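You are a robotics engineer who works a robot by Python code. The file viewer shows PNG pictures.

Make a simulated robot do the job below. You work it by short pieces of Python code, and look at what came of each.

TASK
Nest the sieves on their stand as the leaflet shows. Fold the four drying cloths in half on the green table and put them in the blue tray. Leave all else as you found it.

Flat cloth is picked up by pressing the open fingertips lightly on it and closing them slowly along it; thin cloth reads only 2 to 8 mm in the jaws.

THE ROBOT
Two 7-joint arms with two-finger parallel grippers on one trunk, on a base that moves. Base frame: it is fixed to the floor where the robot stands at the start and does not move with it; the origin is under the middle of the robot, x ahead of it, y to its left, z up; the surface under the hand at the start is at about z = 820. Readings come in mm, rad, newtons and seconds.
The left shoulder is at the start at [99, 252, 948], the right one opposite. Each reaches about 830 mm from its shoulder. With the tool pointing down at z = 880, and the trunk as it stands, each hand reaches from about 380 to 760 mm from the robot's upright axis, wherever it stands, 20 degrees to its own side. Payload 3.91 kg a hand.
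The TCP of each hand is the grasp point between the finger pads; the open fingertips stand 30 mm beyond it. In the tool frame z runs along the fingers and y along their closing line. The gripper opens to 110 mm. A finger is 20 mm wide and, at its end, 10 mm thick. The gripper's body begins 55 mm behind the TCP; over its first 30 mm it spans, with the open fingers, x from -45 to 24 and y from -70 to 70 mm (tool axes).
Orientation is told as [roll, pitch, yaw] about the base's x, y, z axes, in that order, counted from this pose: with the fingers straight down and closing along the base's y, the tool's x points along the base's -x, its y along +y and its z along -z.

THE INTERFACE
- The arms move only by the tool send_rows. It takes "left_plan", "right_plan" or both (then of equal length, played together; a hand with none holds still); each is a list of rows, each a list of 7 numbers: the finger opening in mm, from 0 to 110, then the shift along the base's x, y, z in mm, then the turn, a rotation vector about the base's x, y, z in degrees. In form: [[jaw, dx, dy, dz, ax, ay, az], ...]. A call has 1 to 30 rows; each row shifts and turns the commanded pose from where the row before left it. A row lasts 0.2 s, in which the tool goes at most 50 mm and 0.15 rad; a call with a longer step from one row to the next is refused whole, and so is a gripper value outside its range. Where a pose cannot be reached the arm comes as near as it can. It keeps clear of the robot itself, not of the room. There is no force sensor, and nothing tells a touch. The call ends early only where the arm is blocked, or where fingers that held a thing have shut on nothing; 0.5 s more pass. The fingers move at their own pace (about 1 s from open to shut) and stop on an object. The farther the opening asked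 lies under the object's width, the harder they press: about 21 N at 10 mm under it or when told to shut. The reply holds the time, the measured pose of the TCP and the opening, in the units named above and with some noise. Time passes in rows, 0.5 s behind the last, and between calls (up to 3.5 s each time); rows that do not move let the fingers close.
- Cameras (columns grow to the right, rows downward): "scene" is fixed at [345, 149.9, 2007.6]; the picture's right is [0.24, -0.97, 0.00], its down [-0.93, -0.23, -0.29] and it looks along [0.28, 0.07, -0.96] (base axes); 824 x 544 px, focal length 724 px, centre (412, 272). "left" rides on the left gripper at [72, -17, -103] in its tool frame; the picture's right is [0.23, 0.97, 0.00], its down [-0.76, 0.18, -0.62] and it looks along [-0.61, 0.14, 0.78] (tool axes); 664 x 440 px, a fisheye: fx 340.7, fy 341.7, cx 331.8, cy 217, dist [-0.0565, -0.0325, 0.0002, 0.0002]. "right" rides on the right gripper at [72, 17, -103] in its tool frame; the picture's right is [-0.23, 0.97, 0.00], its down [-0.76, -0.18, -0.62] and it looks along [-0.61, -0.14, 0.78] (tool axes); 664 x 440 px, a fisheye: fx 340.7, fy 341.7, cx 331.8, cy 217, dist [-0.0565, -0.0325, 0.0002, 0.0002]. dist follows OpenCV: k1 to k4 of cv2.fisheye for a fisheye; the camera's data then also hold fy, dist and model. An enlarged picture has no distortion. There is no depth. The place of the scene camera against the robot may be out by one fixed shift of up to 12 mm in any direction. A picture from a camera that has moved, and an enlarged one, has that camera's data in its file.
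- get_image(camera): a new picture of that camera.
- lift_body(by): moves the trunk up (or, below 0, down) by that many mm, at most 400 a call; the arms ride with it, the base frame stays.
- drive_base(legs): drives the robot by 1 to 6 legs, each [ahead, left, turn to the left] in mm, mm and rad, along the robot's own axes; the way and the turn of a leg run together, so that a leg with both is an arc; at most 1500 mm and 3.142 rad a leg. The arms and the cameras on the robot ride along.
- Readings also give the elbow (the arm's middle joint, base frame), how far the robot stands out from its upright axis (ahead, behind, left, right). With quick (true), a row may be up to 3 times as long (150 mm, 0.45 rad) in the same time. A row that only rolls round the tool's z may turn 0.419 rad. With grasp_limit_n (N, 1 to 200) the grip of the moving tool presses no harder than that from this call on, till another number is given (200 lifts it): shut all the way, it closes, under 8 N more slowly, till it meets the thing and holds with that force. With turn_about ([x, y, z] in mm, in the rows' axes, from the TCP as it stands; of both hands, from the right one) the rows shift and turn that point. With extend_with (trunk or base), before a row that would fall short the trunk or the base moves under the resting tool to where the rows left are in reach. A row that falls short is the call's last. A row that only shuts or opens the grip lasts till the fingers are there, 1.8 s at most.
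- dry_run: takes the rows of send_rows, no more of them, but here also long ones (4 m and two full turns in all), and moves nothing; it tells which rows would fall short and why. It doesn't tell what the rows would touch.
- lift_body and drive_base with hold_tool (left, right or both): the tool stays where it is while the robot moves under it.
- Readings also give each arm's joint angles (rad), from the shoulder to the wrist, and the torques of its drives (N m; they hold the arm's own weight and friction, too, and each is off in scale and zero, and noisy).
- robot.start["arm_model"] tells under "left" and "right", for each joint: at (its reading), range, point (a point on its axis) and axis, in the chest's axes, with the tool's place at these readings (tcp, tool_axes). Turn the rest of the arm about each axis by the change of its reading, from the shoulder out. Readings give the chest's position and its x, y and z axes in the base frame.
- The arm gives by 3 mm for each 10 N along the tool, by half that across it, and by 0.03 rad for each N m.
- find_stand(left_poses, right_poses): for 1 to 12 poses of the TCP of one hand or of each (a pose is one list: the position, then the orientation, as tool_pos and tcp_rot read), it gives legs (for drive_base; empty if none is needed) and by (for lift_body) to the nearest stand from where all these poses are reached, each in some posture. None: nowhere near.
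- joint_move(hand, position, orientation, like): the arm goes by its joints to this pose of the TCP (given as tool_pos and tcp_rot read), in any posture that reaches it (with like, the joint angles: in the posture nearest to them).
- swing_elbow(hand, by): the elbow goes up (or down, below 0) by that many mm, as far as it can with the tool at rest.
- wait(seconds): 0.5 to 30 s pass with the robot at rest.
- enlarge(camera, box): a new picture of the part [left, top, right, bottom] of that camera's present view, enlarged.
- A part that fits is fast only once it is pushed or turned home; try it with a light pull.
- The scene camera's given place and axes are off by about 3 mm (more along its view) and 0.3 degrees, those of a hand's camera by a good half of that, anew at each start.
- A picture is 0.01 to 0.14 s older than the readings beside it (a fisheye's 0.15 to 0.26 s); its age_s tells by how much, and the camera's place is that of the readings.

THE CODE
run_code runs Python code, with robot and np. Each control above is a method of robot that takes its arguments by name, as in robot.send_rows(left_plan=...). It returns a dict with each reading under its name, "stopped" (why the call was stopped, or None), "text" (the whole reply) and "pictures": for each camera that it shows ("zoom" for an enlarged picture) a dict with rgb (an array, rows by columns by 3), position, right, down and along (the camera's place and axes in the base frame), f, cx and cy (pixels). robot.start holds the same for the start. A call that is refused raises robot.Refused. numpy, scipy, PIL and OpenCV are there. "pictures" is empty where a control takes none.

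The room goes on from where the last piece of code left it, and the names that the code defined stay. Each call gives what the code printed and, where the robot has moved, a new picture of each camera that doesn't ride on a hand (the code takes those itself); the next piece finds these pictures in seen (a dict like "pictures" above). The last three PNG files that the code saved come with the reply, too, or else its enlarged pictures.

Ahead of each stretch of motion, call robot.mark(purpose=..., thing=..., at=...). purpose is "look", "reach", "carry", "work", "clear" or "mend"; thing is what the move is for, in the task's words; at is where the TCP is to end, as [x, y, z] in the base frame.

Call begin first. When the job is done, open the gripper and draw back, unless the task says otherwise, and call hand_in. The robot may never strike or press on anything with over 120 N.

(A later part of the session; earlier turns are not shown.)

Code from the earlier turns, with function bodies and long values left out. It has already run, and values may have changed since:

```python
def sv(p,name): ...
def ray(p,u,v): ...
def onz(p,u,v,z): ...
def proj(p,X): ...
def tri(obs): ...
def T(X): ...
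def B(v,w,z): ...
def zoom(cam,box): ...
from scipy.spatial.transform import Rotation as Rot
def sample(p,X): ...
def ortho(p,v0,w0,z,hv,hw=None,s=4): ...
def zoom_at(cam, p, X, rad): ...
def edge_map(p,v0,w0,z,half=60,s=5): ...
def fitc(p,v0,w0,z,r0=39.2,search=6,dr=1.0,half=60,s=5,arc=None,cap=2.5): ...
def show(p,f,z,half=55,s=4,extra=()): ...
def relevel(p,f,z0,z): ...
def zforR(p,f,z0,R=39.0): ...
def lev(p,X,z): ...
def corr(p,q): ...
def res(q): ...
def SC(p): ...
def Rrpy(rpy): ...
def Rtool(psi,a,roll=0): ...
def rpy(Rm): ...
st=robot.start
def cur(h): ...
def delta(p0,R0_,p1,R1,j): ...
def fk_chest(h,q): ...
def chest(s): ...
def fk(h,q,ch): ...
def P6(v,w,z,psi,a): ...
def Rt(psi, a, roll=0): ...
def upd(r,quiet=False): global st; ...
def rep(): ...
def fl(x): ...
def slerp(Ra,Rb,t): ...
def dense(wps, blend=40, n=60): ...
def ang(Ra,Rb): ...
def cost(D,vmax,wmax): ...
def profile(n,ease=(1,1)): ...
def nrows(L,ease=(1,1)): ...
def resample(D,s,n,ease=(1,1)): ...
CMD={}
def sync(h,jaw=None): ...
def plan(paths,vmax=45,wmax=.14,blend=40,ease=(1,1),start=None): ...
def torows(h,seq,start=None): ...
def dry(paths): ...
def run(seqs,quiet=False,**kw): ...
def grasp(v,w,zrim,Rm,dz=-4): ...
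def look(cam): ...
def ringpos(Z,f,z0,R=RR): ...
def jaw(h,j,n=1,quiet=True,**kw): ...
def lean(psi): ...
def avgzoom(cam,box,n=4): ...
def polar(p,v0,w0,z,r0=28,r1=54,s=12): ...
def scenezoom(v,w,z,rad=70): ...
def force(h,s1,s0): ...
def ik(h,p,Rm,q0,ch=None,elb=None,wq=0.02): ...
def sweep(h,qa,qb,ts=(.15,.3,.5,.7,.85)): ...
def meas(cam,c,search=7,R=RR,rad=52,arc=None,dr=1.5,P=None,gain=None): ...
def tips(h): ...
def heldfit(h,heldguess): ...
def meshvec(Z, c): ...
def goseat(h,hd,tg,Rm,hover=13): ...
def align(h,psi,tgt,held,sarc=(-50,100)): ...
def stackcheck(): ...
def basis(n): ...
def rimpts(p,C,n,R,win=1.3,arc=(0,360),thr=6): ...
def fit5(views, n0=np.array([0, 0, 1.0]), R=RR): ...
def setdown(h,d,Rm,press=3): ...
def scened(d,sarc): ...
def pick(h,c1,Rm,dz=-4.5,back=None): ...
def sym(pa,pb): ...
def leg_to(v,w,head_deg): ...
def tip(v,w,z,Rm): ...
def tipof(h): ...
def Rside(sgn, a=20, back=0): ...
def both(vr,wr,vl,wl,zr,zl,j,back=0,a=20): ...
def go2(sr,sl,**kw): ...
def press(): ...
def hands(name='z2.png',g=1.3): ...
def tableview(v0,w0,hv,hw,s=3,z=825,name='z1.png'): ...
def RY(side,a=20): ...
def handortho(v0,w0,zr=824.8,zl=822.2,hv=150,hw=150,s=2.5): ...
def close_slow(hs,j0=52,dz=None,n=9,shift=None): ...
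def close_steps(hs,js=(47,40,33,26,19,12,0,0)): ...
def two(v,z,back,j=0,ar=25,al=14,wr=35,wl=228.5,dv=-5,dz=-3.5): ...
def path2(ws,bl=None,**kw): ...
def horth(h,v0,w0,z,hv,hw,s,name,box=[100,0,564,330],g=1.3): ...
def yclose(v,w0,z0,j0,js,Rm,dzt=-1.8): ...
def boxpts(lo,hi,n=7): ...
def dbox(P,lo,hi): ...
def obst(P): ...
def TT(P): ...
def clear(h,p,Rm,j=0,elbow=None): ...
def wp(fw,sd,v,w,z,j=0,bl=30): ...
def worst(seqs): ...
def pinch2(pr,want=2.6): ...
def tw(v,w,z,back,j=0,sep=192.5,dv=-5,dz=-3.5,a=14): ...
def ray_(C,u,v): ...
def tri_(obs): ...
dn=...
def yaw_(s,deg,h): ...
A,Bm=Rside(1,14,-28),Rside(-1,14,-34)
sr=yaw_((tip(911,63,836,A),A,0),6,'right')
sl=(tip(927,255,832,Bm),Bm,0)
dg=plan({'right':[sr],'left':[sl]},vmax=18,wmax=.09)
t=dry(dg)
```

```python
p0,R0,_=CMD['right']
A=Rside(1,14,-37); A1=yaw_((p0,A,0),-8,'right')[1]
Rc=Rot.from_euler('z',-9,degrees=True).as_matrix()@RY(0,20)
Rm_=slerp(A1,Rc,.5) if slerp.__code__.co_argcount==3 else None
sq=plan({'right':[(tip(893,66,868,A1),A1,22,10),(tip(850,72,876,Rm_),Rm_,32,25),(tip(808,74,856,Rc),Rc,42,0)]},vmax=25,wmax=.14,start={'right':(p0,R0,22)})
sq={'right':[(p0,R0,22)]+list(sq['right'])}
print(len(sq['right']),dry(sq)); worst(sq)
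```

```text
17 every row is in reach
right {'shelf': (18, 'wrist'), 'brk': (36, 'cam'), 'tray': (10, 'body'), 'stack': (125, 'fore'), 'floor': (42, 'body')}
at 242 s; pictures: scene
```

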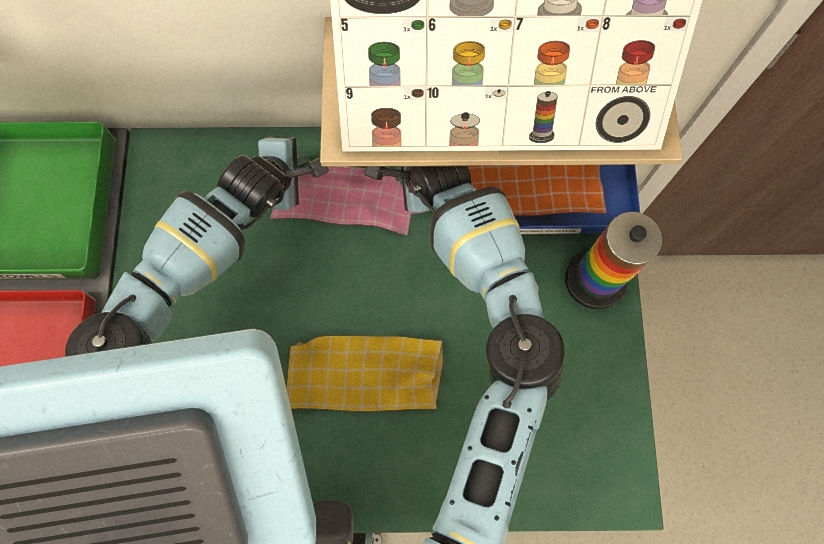

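```python
sq=plan({'right':[(tip(893,66,868,A1),A1,20,10),(tip(850,72,876,Rm_),Rm_,32,25),(tip(808,74,856,Rc),Rc,42,0)]},vmax=25,wmax=.14,start={'right':(p0,R0,16)})
sq={'right':[(p0,R0,16)]+list(sq['right'])}
robot.mark(purpose='mend',thing='pink drying cloth',at=fl(sq['right'][-1][0]))
run(sq); print(tipof('right'),tipof('left'))
tableview(850,150,130,200,s=3,name='z3.png'); hands('z2.png'); horth('right',860,90,826,100,110,4,'z1.png');
```

```text
left tcp [908.62 252.72 859.9 ] jaw 2.3 elb [ 537.72  440.73 1072.2 ] q [ 1.8  -0.22 -1.56  0.35 -1.85  0.76 -0.98]
right tcp [807.74  74.03 888.1 ] jaw 42.2 elb [ 518.87 -118.31 1134.  ] q [ 2.02  0.58 -1.79  1.42 -1.86  1.17  1.08]
t 245.7 base [91.5, 322.4, 0.236] chest [ 208.95  293.19 1151.5 ] bow 26.2 out [780.0, 290.0, 320.0, 480.0] [-405.0, 109.0]
right err [ 0.59 -0.11  0.49] rot [ 0.12 -0.1   0.22]
[808.66  73.94 856.49] [926.28 255.27 833.79]
at 246 s; pictures: scene, z3.png, z2.png, z1.png
```

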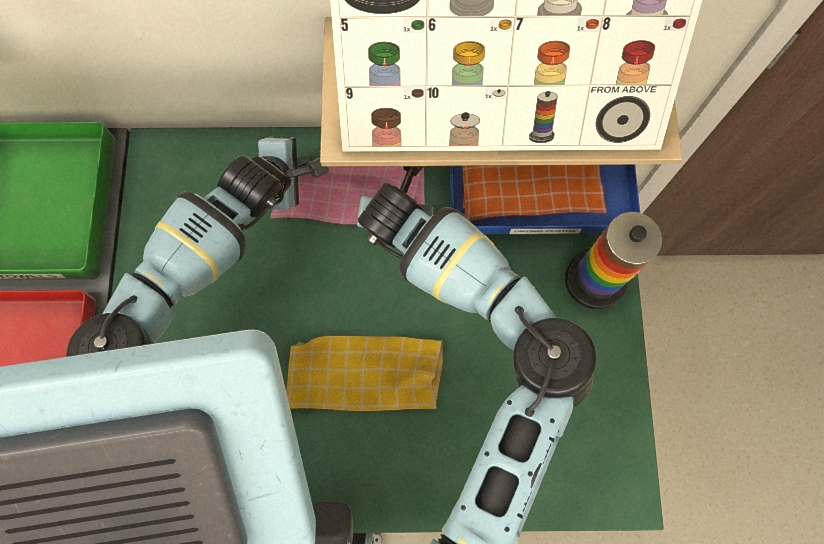

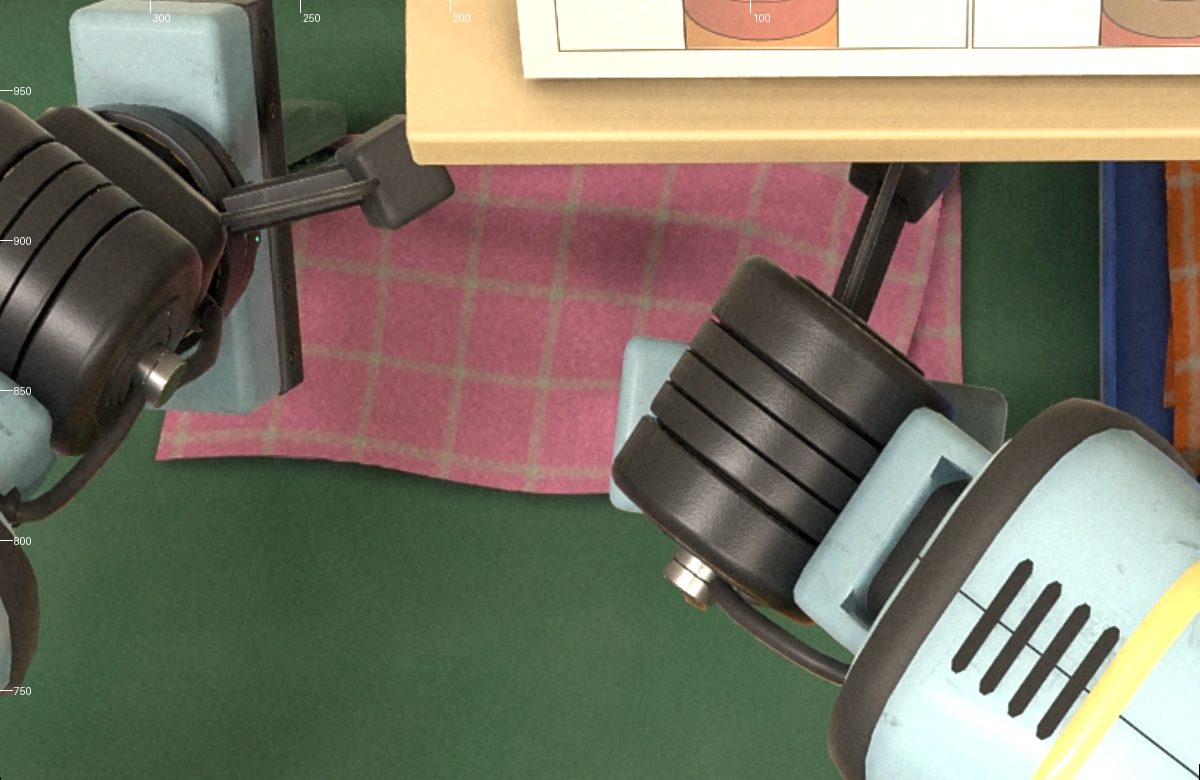

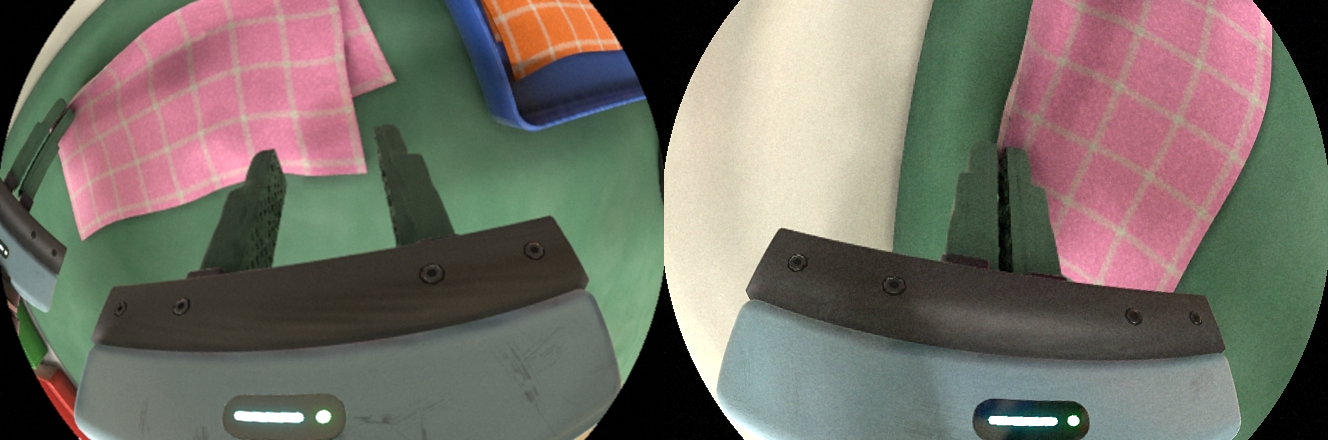

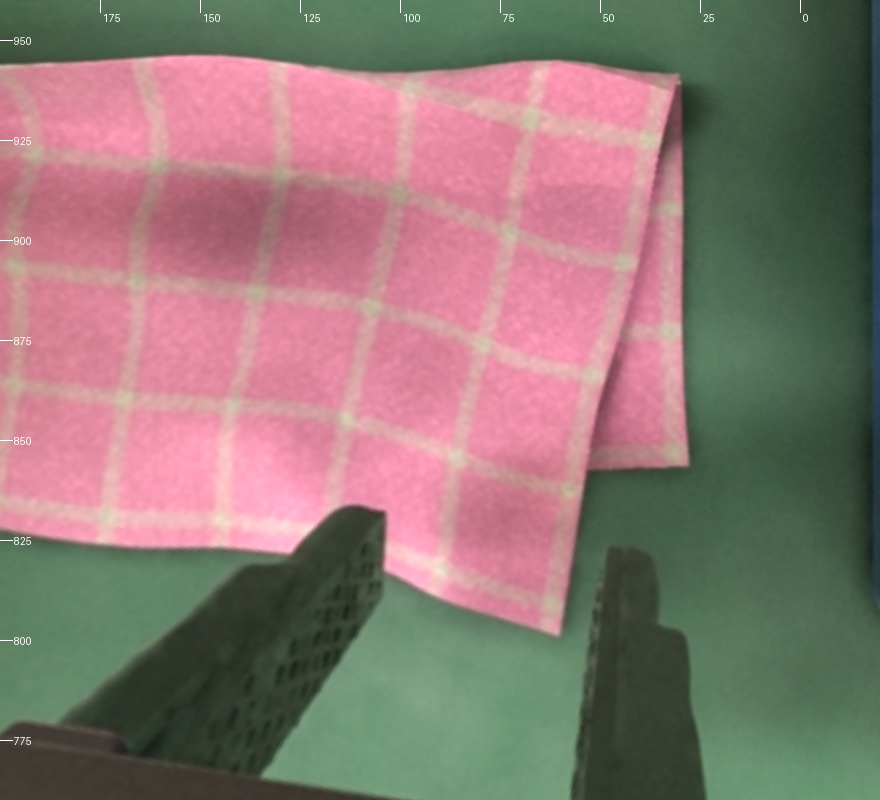

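```python
Rc=Rot.from_euler('z',-12,degrees=True).as_matrix()@RY(-1.5,20)
s_free=st
robot.mark(purpose='mend',thing='pink drying cloth',at=fl(tip(822,74,821,Rc)))
run(plan({'right':[(tip(822,74,820.6,Rc),Rc,42)]},vmax=12)); print(tipof('right'),'pressed',cur('right')[0][2]-CMD['right'][0][2],force('right',st,s_free))
hands('z2.png')
```

```text
left tcp [907.82 252.82 860.6 ] jaw 2.3 elb [ 537.72  440.73 1072.2 ] q [ 1.8  -0.22 -1.56  0.35 -1.85  0.76 -0.98]
right tcp [820.62  72.8  853.9 ] jaw 42.0 elb [ 524.2  -105.11 1112.9 ] q [ 1.95  0.53 -1.79  1.31 -1.88  1.11  1.1 ]
t 247.3 base [91.5, 322.4, 0.236] chest [ 208.2   293.07 1151.4 ] bow 26.2 out [770.0, 290.0, 320.0, 470.0] [-405.0, 109.0]
right err [-0.36 -0.57  1.7 ] rot [ 0.01 -0.    0.23]
[821.64  73.43 822.3 ] pressed 1.6998522365296367 [ 2.93 -0.13  0.95]
at 247 s; pictures: scene, z2.png
```

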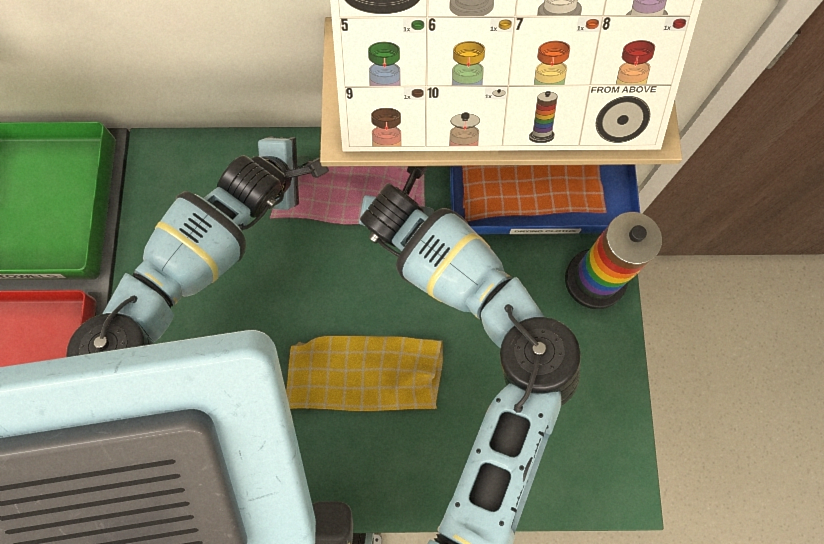

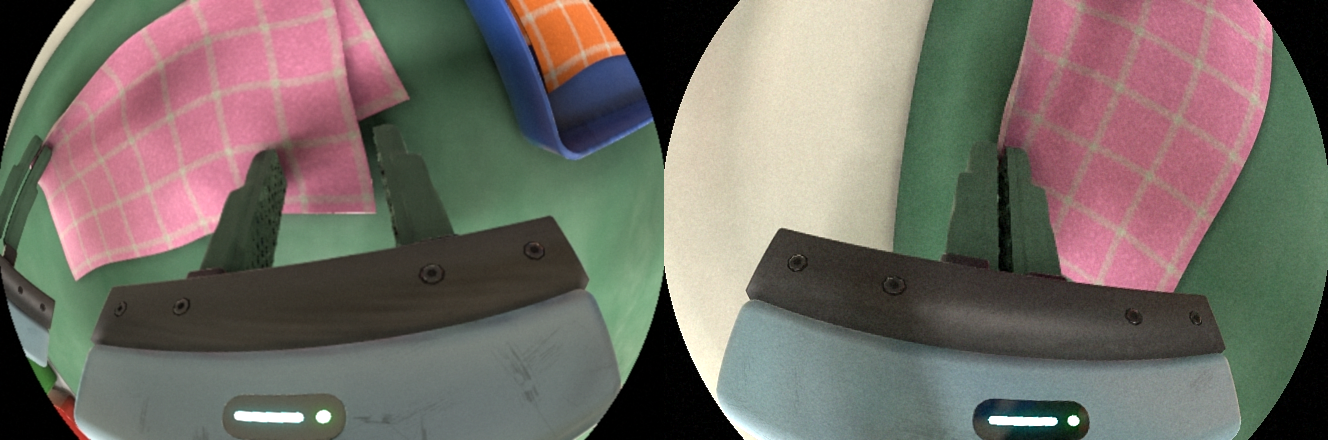

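```python
def ycl(v,w,z,j0,js,Rm,yaw,dz=-0.9):
    c,s=np.cos(np.radians(yaw)),np.sin(np.radians(yaw)); out=[]
    for j in js:
        d=(j0-max(j,22))/2*.85+max(22-j,0)*.25
        out.append((tip(v-s*d,w+c*d,z+dz*min(1,(j0-j)/10),Rm),Rm,j))
    return out
run({'right':ycl(822,74,820.6,42,[38,34,30,26,22,18,14,8,0,0],Rc,-12)}); print(tipof('right'),'pressed',cur('right')[0][2]-CMD['right'][0][2])
hands('z2.png'); horth('right',860,90,826,100,110,4,'z1.png');
```

```text
left tcp [908.55 252.85 860.2 ] jaw 2.3 elb [ 536.93  437.94 1073.  ] q [ 1.8  -0.23 -1.55  0.33 -1.85  0.76 -0.99]
right tcp [823.26  84.71 854.7 ] jaw 2.6 elb [ 528.45  -95.85 1112.  ] q [ 1.95  0.5  -1.78  1.29 -1.89  1.11  1.12]
t 249.8 base [91.5, 322.4, 0.236] chest [ 208.27  292.95 1151.3 ] bow 26.2 out [780.0, 290.0, 320.0, 460.0] [-405.0, 109.0]
right err [-0.64 -2.35  3.4 ] rot [-0.2  -0.29 -0.25]
[824.41  85.19 823.1 ] pressed 3.399852236529682
at 250 s; pictures: scene, z2.png, z1.png
```

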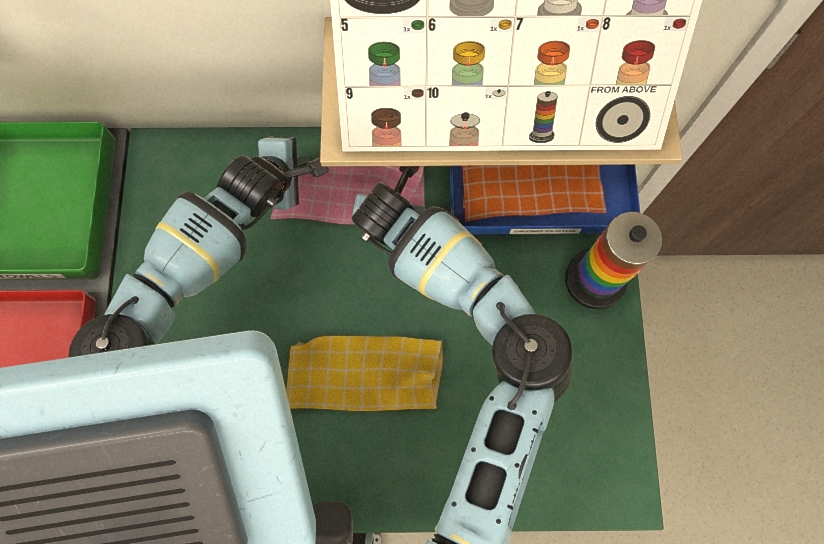

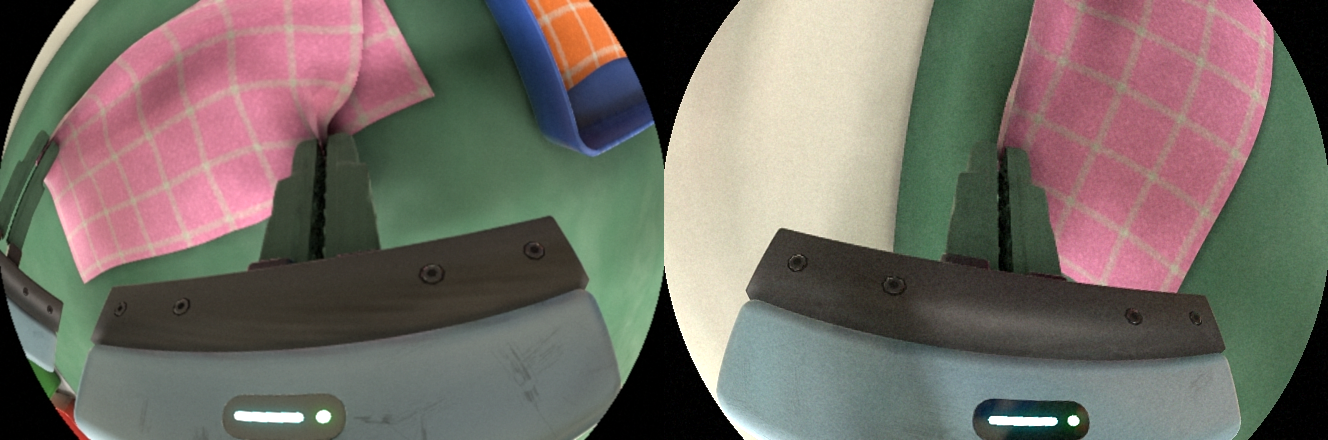

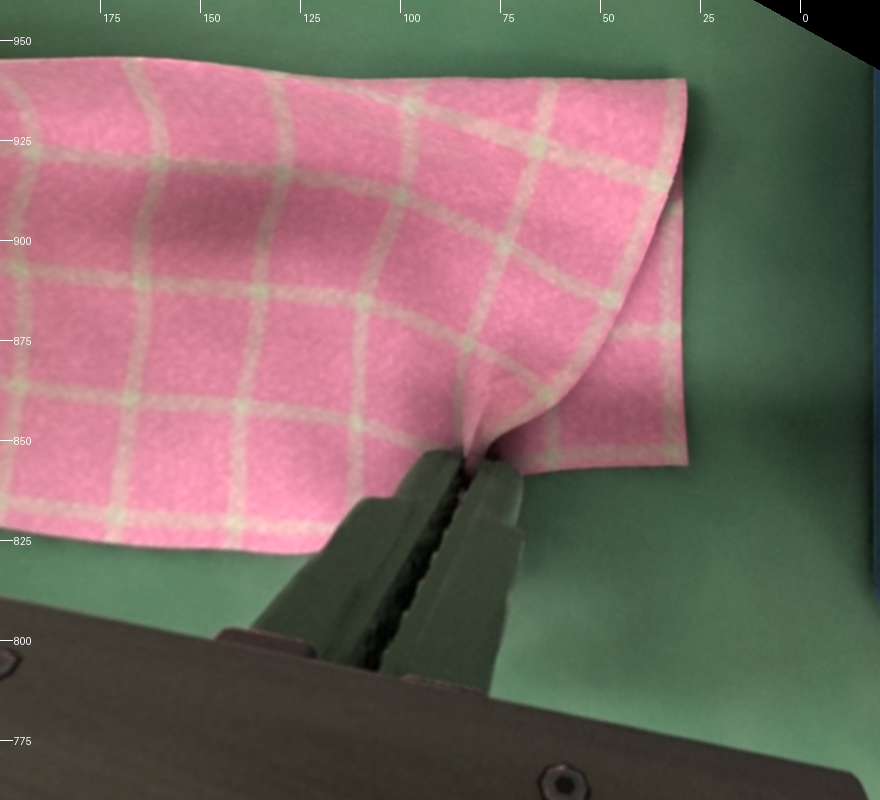

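```python
Rz=lambda d:Rot.from_euler('z',d,degrees=True).as_matrix()
R1,R2=Rz(-9)@RY(0,20),Rz(-1)@RY(0,22)
sq=plan({'right':[(tip(828,80,846,R1),R1,0,10),(tip(848,59,848,R2),R2,0,10),(tip(857,59,830,R2),R2,0,0)]},vmax=12,wmax=.08)
print(len(sq['right']),dry(sq)); worst(sq)
robot.mark(purpose='mend',thing='pink drying cloth',at=fl(sq['right'][-1][0]))
run(sq); print(tipof('right'))
hands('z2.png'); horth('right',870,100,826,100,120,4,'z1.png'); tableview(850,150,130,200,s=3,name='z3.png');
```

```text
8 every row is in reach
right {'shelf': (13, 'wrist'), 'brk': (57, 'cam'), 'tray': (28, 'body'), 'stack': (144, 'fore'), 'floor': (65, 'body')}
left tcp [909.1  253.02 859.8 ] jaw 2.3 elb [ 536.93  437.94 1073.  ] q [ 1.8  -0.23 -1.55  0.33 -1.85  0.76 -0.99]
right tcp [854.95  58.33 862.  ] jaw 2.5 elb [ 527.99  -97.7  1109.9 ] q [ 1.94  0.51 -1.75  1.16 -1.83  1.04  0.78]
t 251.7 base [91.5, 322.4, 0.236] chest [ 209.05  293.17 1151.5 ] bow 26.2 out [780.0, 290.0, 320.0, 460.0] [-405.0, 109.0]
right err [-0.09 -0.71  0.44] rot [ 0.03 -0.11 -0.09]
[856.98  58.29 830.44]
at 252 s; pictures: scene, z2.png, z1.png, z3.png
```

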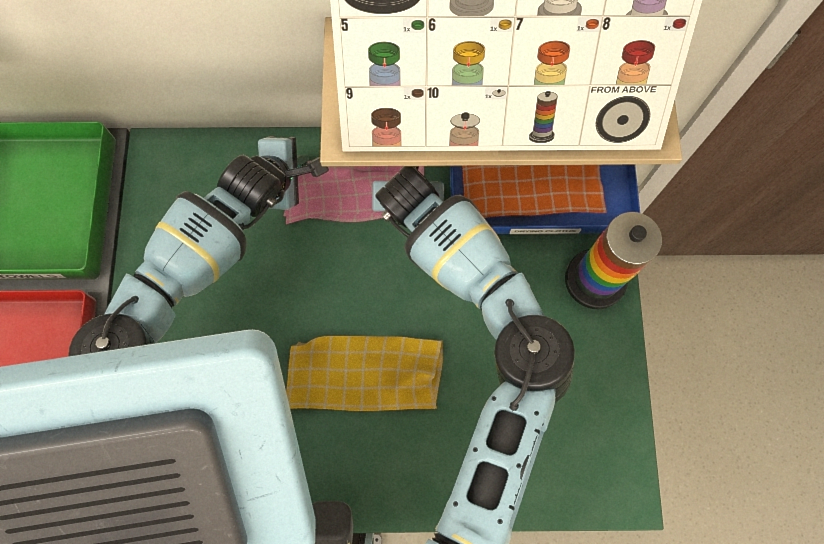

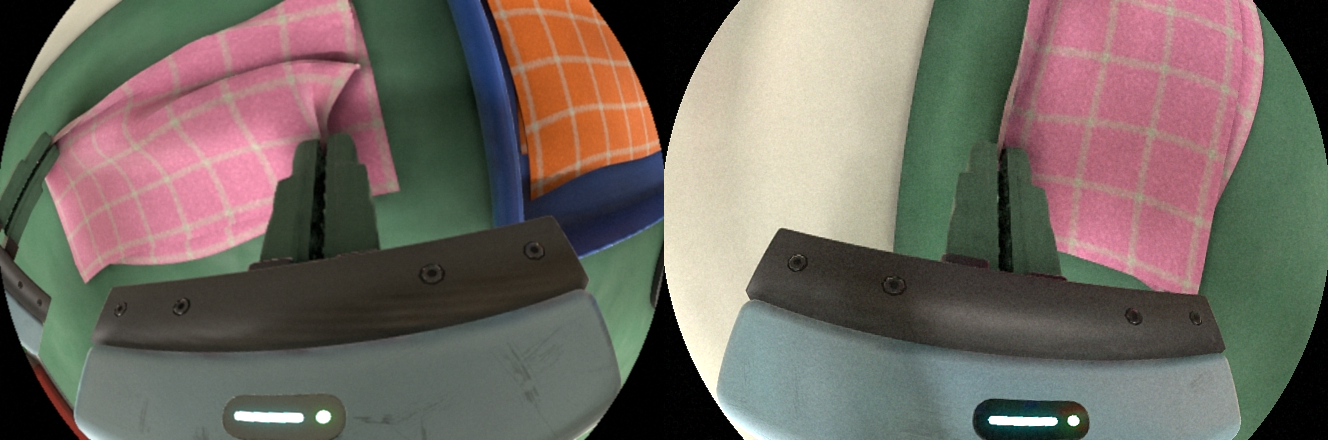

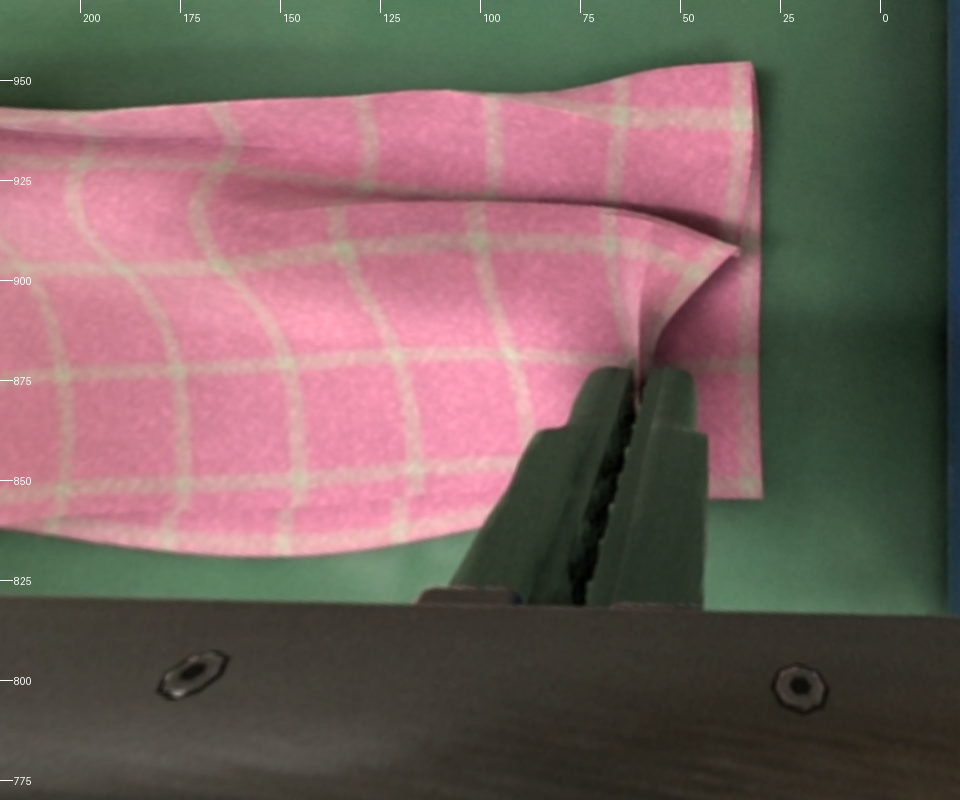

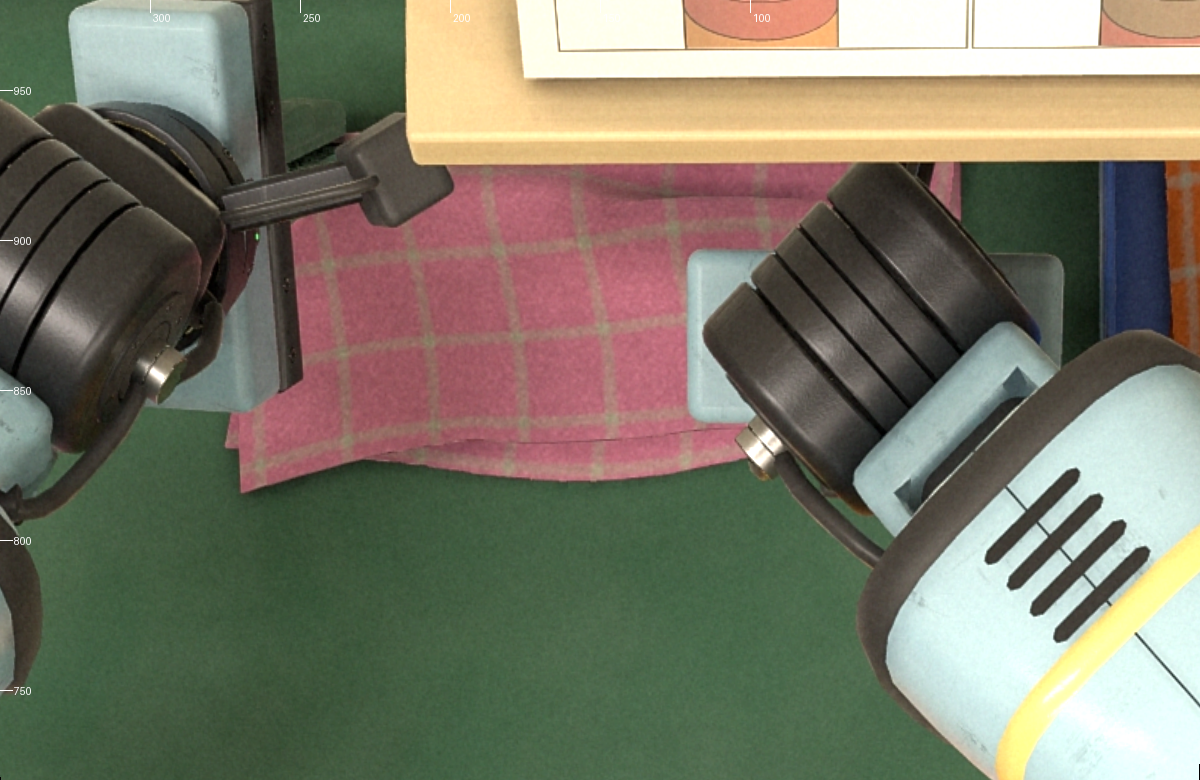

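```python
Ra,Rb=Rz(-1)@RY(0,33),Rz(-1)@RY(0,40)
sq=plan({'right':[(tip(860,65,862,Ra),Ra,0,10),(tip(868,70,886,Rb),Rb,0,0)]},vmax=14,wmax=.09)
print(len(sq['right']),dry(sq)); worst(sq)
robot.mark(purpose='mend',thing='pink drying cloth',at=fl(sq['right'][-1][0]))
run(sq); print(tipof('right'))
hands('z2.png'); tableview(850,150,130,200,s=3,name='z3.png');
```

```text
6 every row is in reach
right {'shelf': (24, 'wrist'), 'brk': (51, 'cam'), 'tray': (32, 'body'), 'stack': (142, 'fore'), 'floor': (73, 'body')}
left tcp [909.1  253.02 859.8 ] jaw 2.3 elb [ 537.38  439.78 1071.9 ] q [ 1.81 -0.23 -1.56  0.34 -1.85  0.76 -0.99]
right tcp [856.42  70.12 916.5 ] jaw 2.5 elb [ 511.58 -130.72 1131.8 ] q [ 2.02  0.62 -1.79  1.47 -2.2   0.94  1.14]
t 253.3 base [91.5, 322.4, 0.236] chest [ 209.15  293.14 1151.1 ] bow 26.3 out [780.0, 290.0, 320.0, 500.0] [-405.0, 109.0]
right err [ 0.04 -0.09  1.09] rot [0.17 0.05 0.06]
[868.04  70.02 887.09]
at 253 s; pictures: scene, z2.png, z3.png
```

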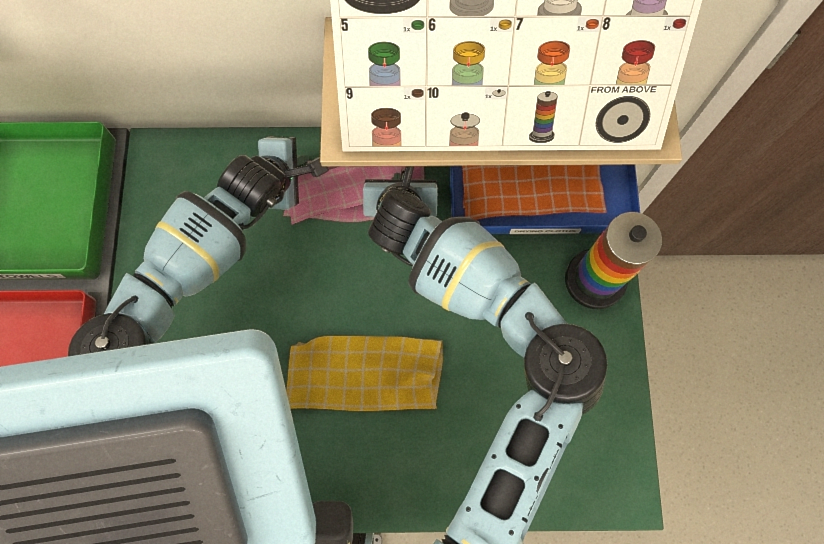

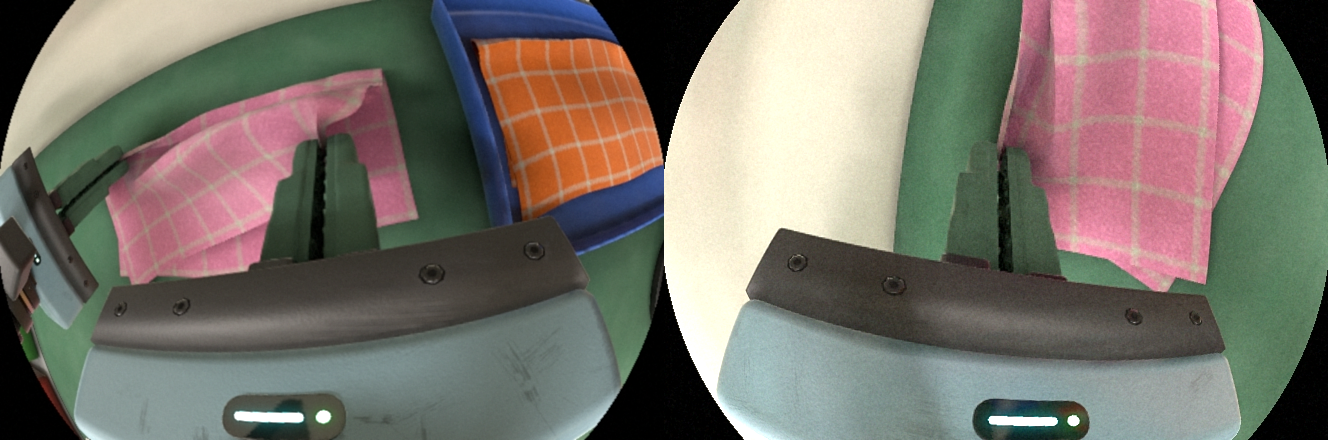

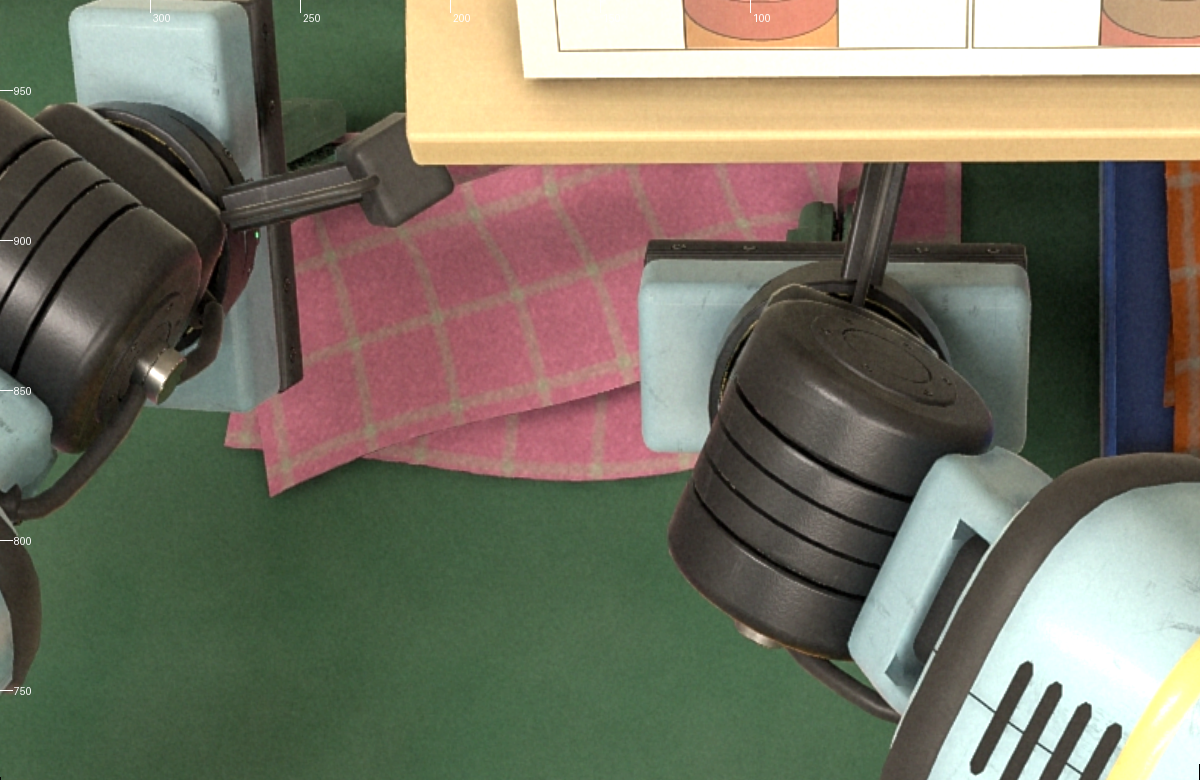

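```python
Ra,Rb,Rd=Rz(-1)@RY(0,32),Rz(-1)@RY(0,22),Rz(-1)@RY(0,17)
sq=plan({'right':[(tip(850,68,872,Ra),Ra,0,10),(tip(843,64,848,Rb),Rb,0,10),(tip(847,62,830,Rd),Rd,0,0)]},vmax=14,wmax=.09)
print(len(sq['right']),dry(sq)); worst(sq)
robot.mark(purpose='mend',thing='pink drying cloth',at=fl(sq['right'][-1][0]))
run(sq); print(tipof('right'))
hands('z2.png'); horth('right',870,100,826,100,120,4,'z1.png'); tableview(850,150,130,200,s=3,name='z3.png');
```

```text
7 every row is in reach
right {'shelf': (14, 'wrist'), 'brk': (53, 'cam'), 'tray': (35, 'body'), 'stack': (143, 'fore'), 'floor': (75, 'body')}
left tcp [909.1  253.02 860.  ] jaw 2.3 elb [ 538.62  441.44 1071.9 ] q [ 1.81 -0.22 -1.56  0.35 -1.85  0.76 -0.98]
right tcp [847.54  61.7  861.4 ] jaw 2.5 elb [ 532.53  -88.52 1114.9 ] q [ 1.97  0.48 -1.78  1.11 -1.71  1.1   0.72]
t 255.2 base [91.5, 322.4, 0.236] chest [ 209.05  293.17 1150.  ] bow 26.4 out [780.0, 290.0, 320.0, 450.0] [-405.0, 109.0]
right err [-0.25 -0.28 -0.21] rot [ 0.22  0.03 -0.25]
[846.76  61.84 829.79]
at 255 s; pictures: scene, z2.png, z1.png, z3.png
```

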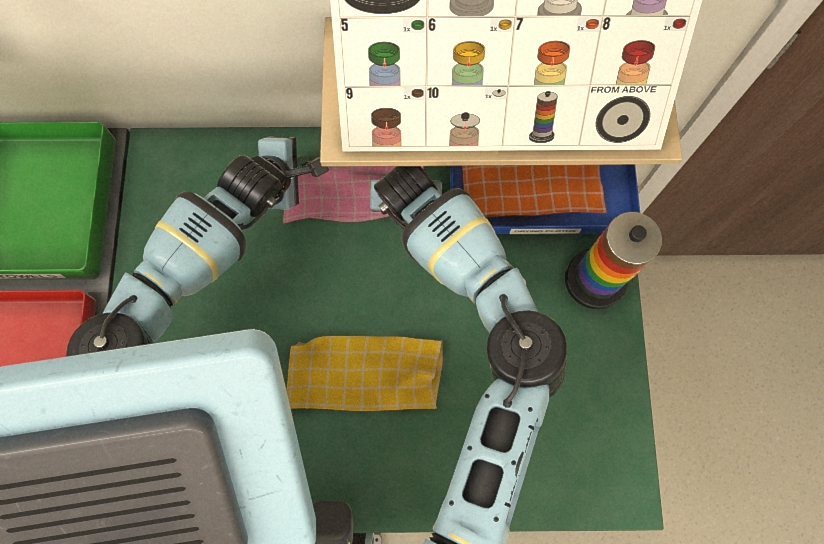

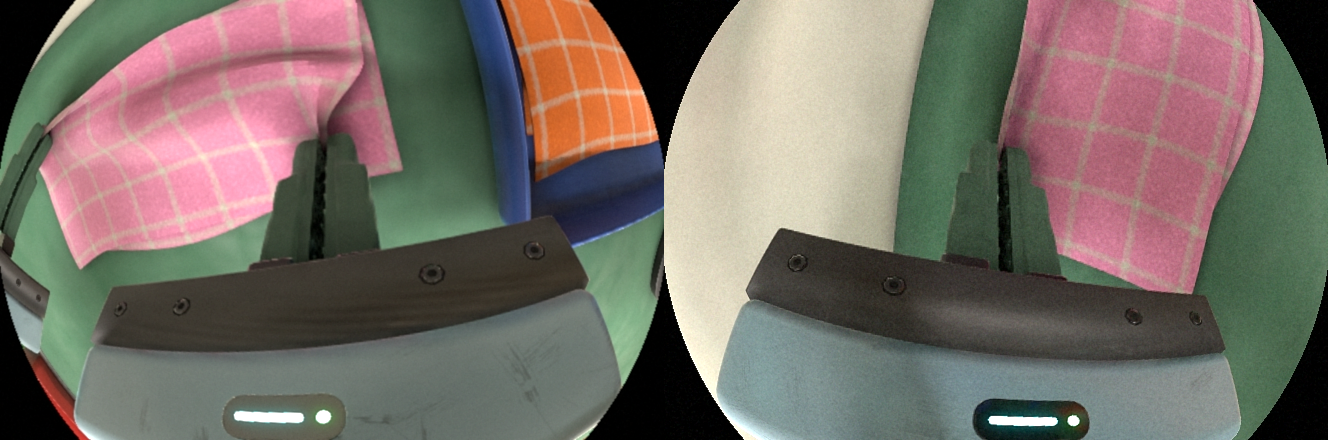

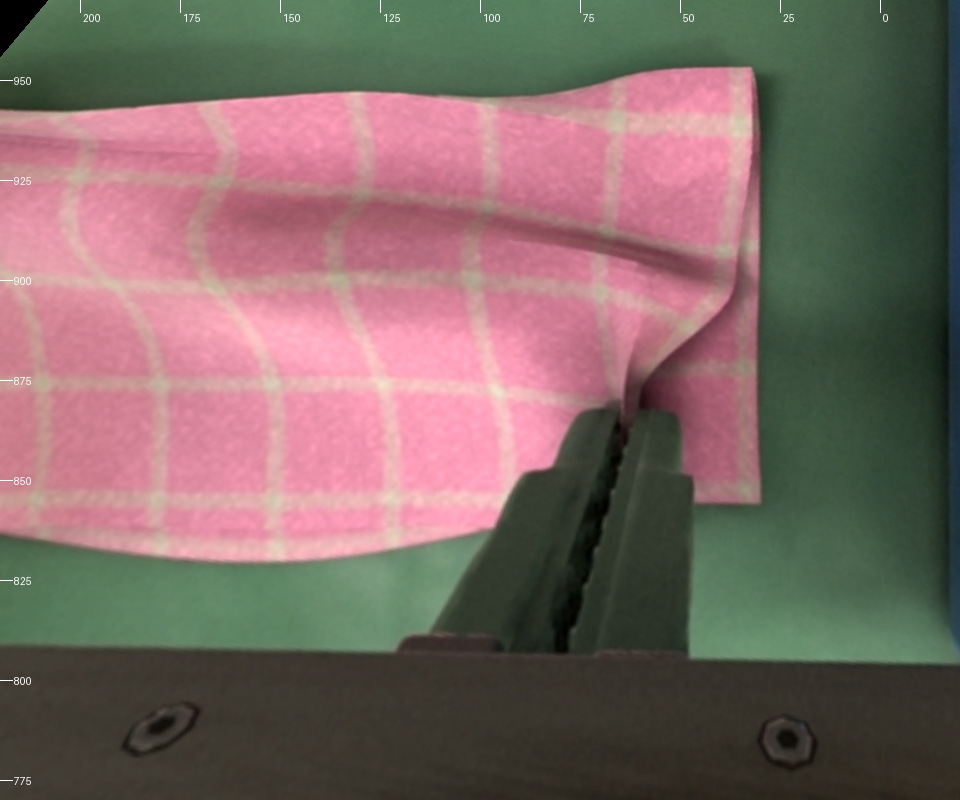

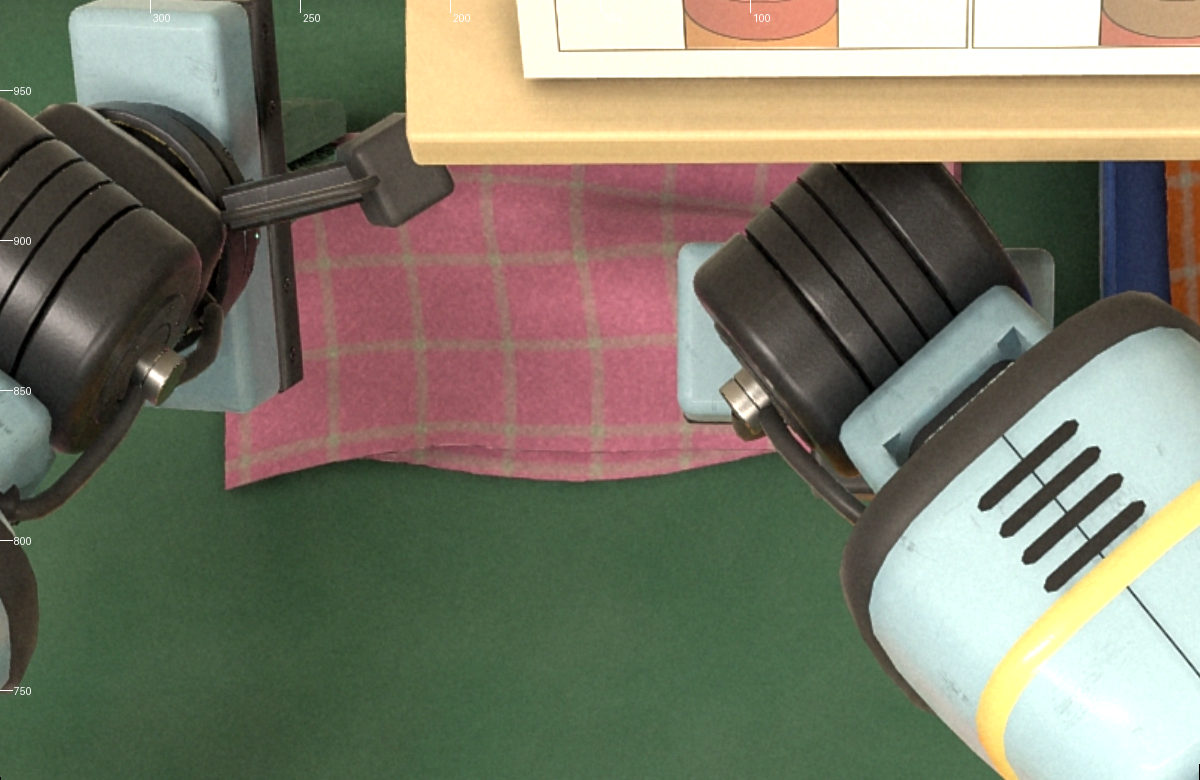

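```python
pr_,Rr_,_=CMD['right']; pl_,Rl_,_=CMD['left']
Rd=Rr_; Rh=RY(0,26)
op={'right':[(tip(847,57,831,Rd),Rd,18),(tip(847,51,833,Rd),Rd,34)],'left':[(pl_,Rl_,16),(pl_,Rl_,16)]}
Bl=Rside(-1,14,-36); Rl2=RY(0,20); Bmid=slerp(Rside(-1,14,-25),Rl2,.3)
sq=plan({'right':[(tip(850,47,852,RY(0,22)),RY(0,22),44,8),(tip(868,45,868,Rh),Rh,52,0)],
         'left':[(tip(902,260,870,Bl),Bl,22,15),(tip(780,262,900,Bmid),Bmid,35,60),(tip(545,236,876,Rl2),Rl2,52,0)]},vmax=40,wmax=.14,start={'right':op['right'][-1],'left':op['left'][-1]})
print(len(sq['right']))
sq={h:op[h]+list(sq[h]) for h in op}
print(dry(sq)); worst(sq)
print([np.round(T(s[0])) .tolist() for s in sq['right']])
```

```text
15
every row is in reach
right {'shelf': (-4, 'wrist'), 'brk': (66, 'cam'), 'tray': (18, 'fing'), 'stack': (137, 'fore'), 'floor': (76, 'body')}
left {'shelf': (48, 'cam'), 'brk': (78, 'cam'), 'tray': (204, 'cam'), 'stack': (402, 'cam'), 'floor': (33, 'body')}
[[848.0, 57.0, 863.0], [848.0, 51.0, 865.0], [848.0, 51.0, 866.0], [848.0, 50.0, 868.0], [848.0, 50.0, 870.0], [848.0, 49.0, 873.0], [848.0, 49.0, 876.0], [848.0, 48.0, 878.0], [849.0, 48.0, 881.0], [850.0, 47.0, 884.0], [852.0, 47.0, 887.0], [854.0, 46.0, 889.0], [856.0, 46.0, 892.0], [859.0, 46.0, 894.0], [861.0, 45.0, 897.0], [863.0, 45.0, 899.0], [864.0, 45.0, 899.0]]
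at 255 s; pictures: scene
```

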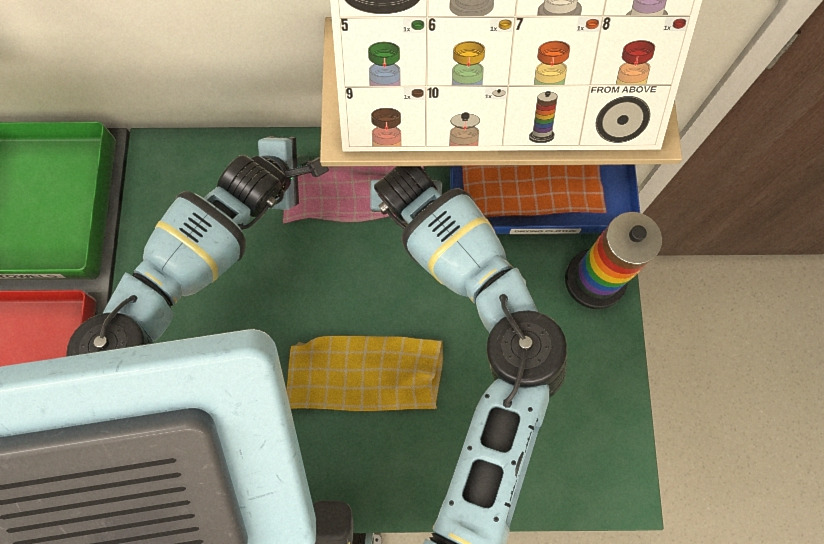

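```python
Rh=RY(0,34); Rq=RY(0,27)
sq=plan({'right':[(tip(850,47,849,Rq),Rq,44,8),(tip(872,47,860,Rh),Rh,52,0)],
         'left':[(tip(902,260,870,Bl),Bl,22,15),(tip(780,262,900,Bmid),Bmid,35,60),(tip(545,236,876,Rl2),Rl2,52,0)]},vmax=40,wmax=.14,start={'right':op['right'][-1],'left':op['left'][-1]})
sq={h:op[h]+list(sq[h]) for h in op}
t=dry(sq); print(t); worst(sq); assert 'every row' in t
robot.mark(purpose='clear',thing='pink drying cloth',at=fl(sq['right'][-1][0]))
run(sq); print(tipof('right'),tipof('left'))
hands('z2.png'); horth('right',885,80,827,100,120,4,'z1.png'); tableview(850,150,130,200,s=3,name='z3.png');
```

```text
every row is in reach
right {'shelf': (18, 'wrist'), 'brk': (67, 'wrist'), 'tray': (20, 'fing'), 'stack': (134, 'fore'), 'floor': (76, 'body')}
left {'shelf': (48, 'cam'), 'brk': (78, 'cam'), 'tray': (204, 'cam'), 'stack': (402, 'cam'), 'floor': (33, 'body')}
left tcp [543.49 236.77 909.4 ] jaw 50.3 elb [ 554.52  535.26 1072.1 ] q [ 1.82  0.07 -1.57  1.99 -2.11  1.76  1.87]
right tcp [863.54  46.41 890.9 ] jaw 50.6 elb [ 513.63 -127.01 1123.9 ] q [ 1.99  0.61 -1.8   1.33 -2.03  0.91  0.94]
t 259.1 base [91.5, 322.4, 0.236] chest [ 208.83  293.12 1151.  ] bow 26.3 out [720.0, 290.0, 320.0, 490.0] [-405.0, 109.0]
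right err [ 0.02 -0.59  0.44] rot [ 0.01 -0.03  0.06]
left err [-0.64  0.77  1.79] rot [ 0.07 -0.27 -0.23]
[872.04  46.42 860.44] [544.51 236.77 877.79]
at 259 s; pictures: scene, z2.png, z1.png, z3.png
```

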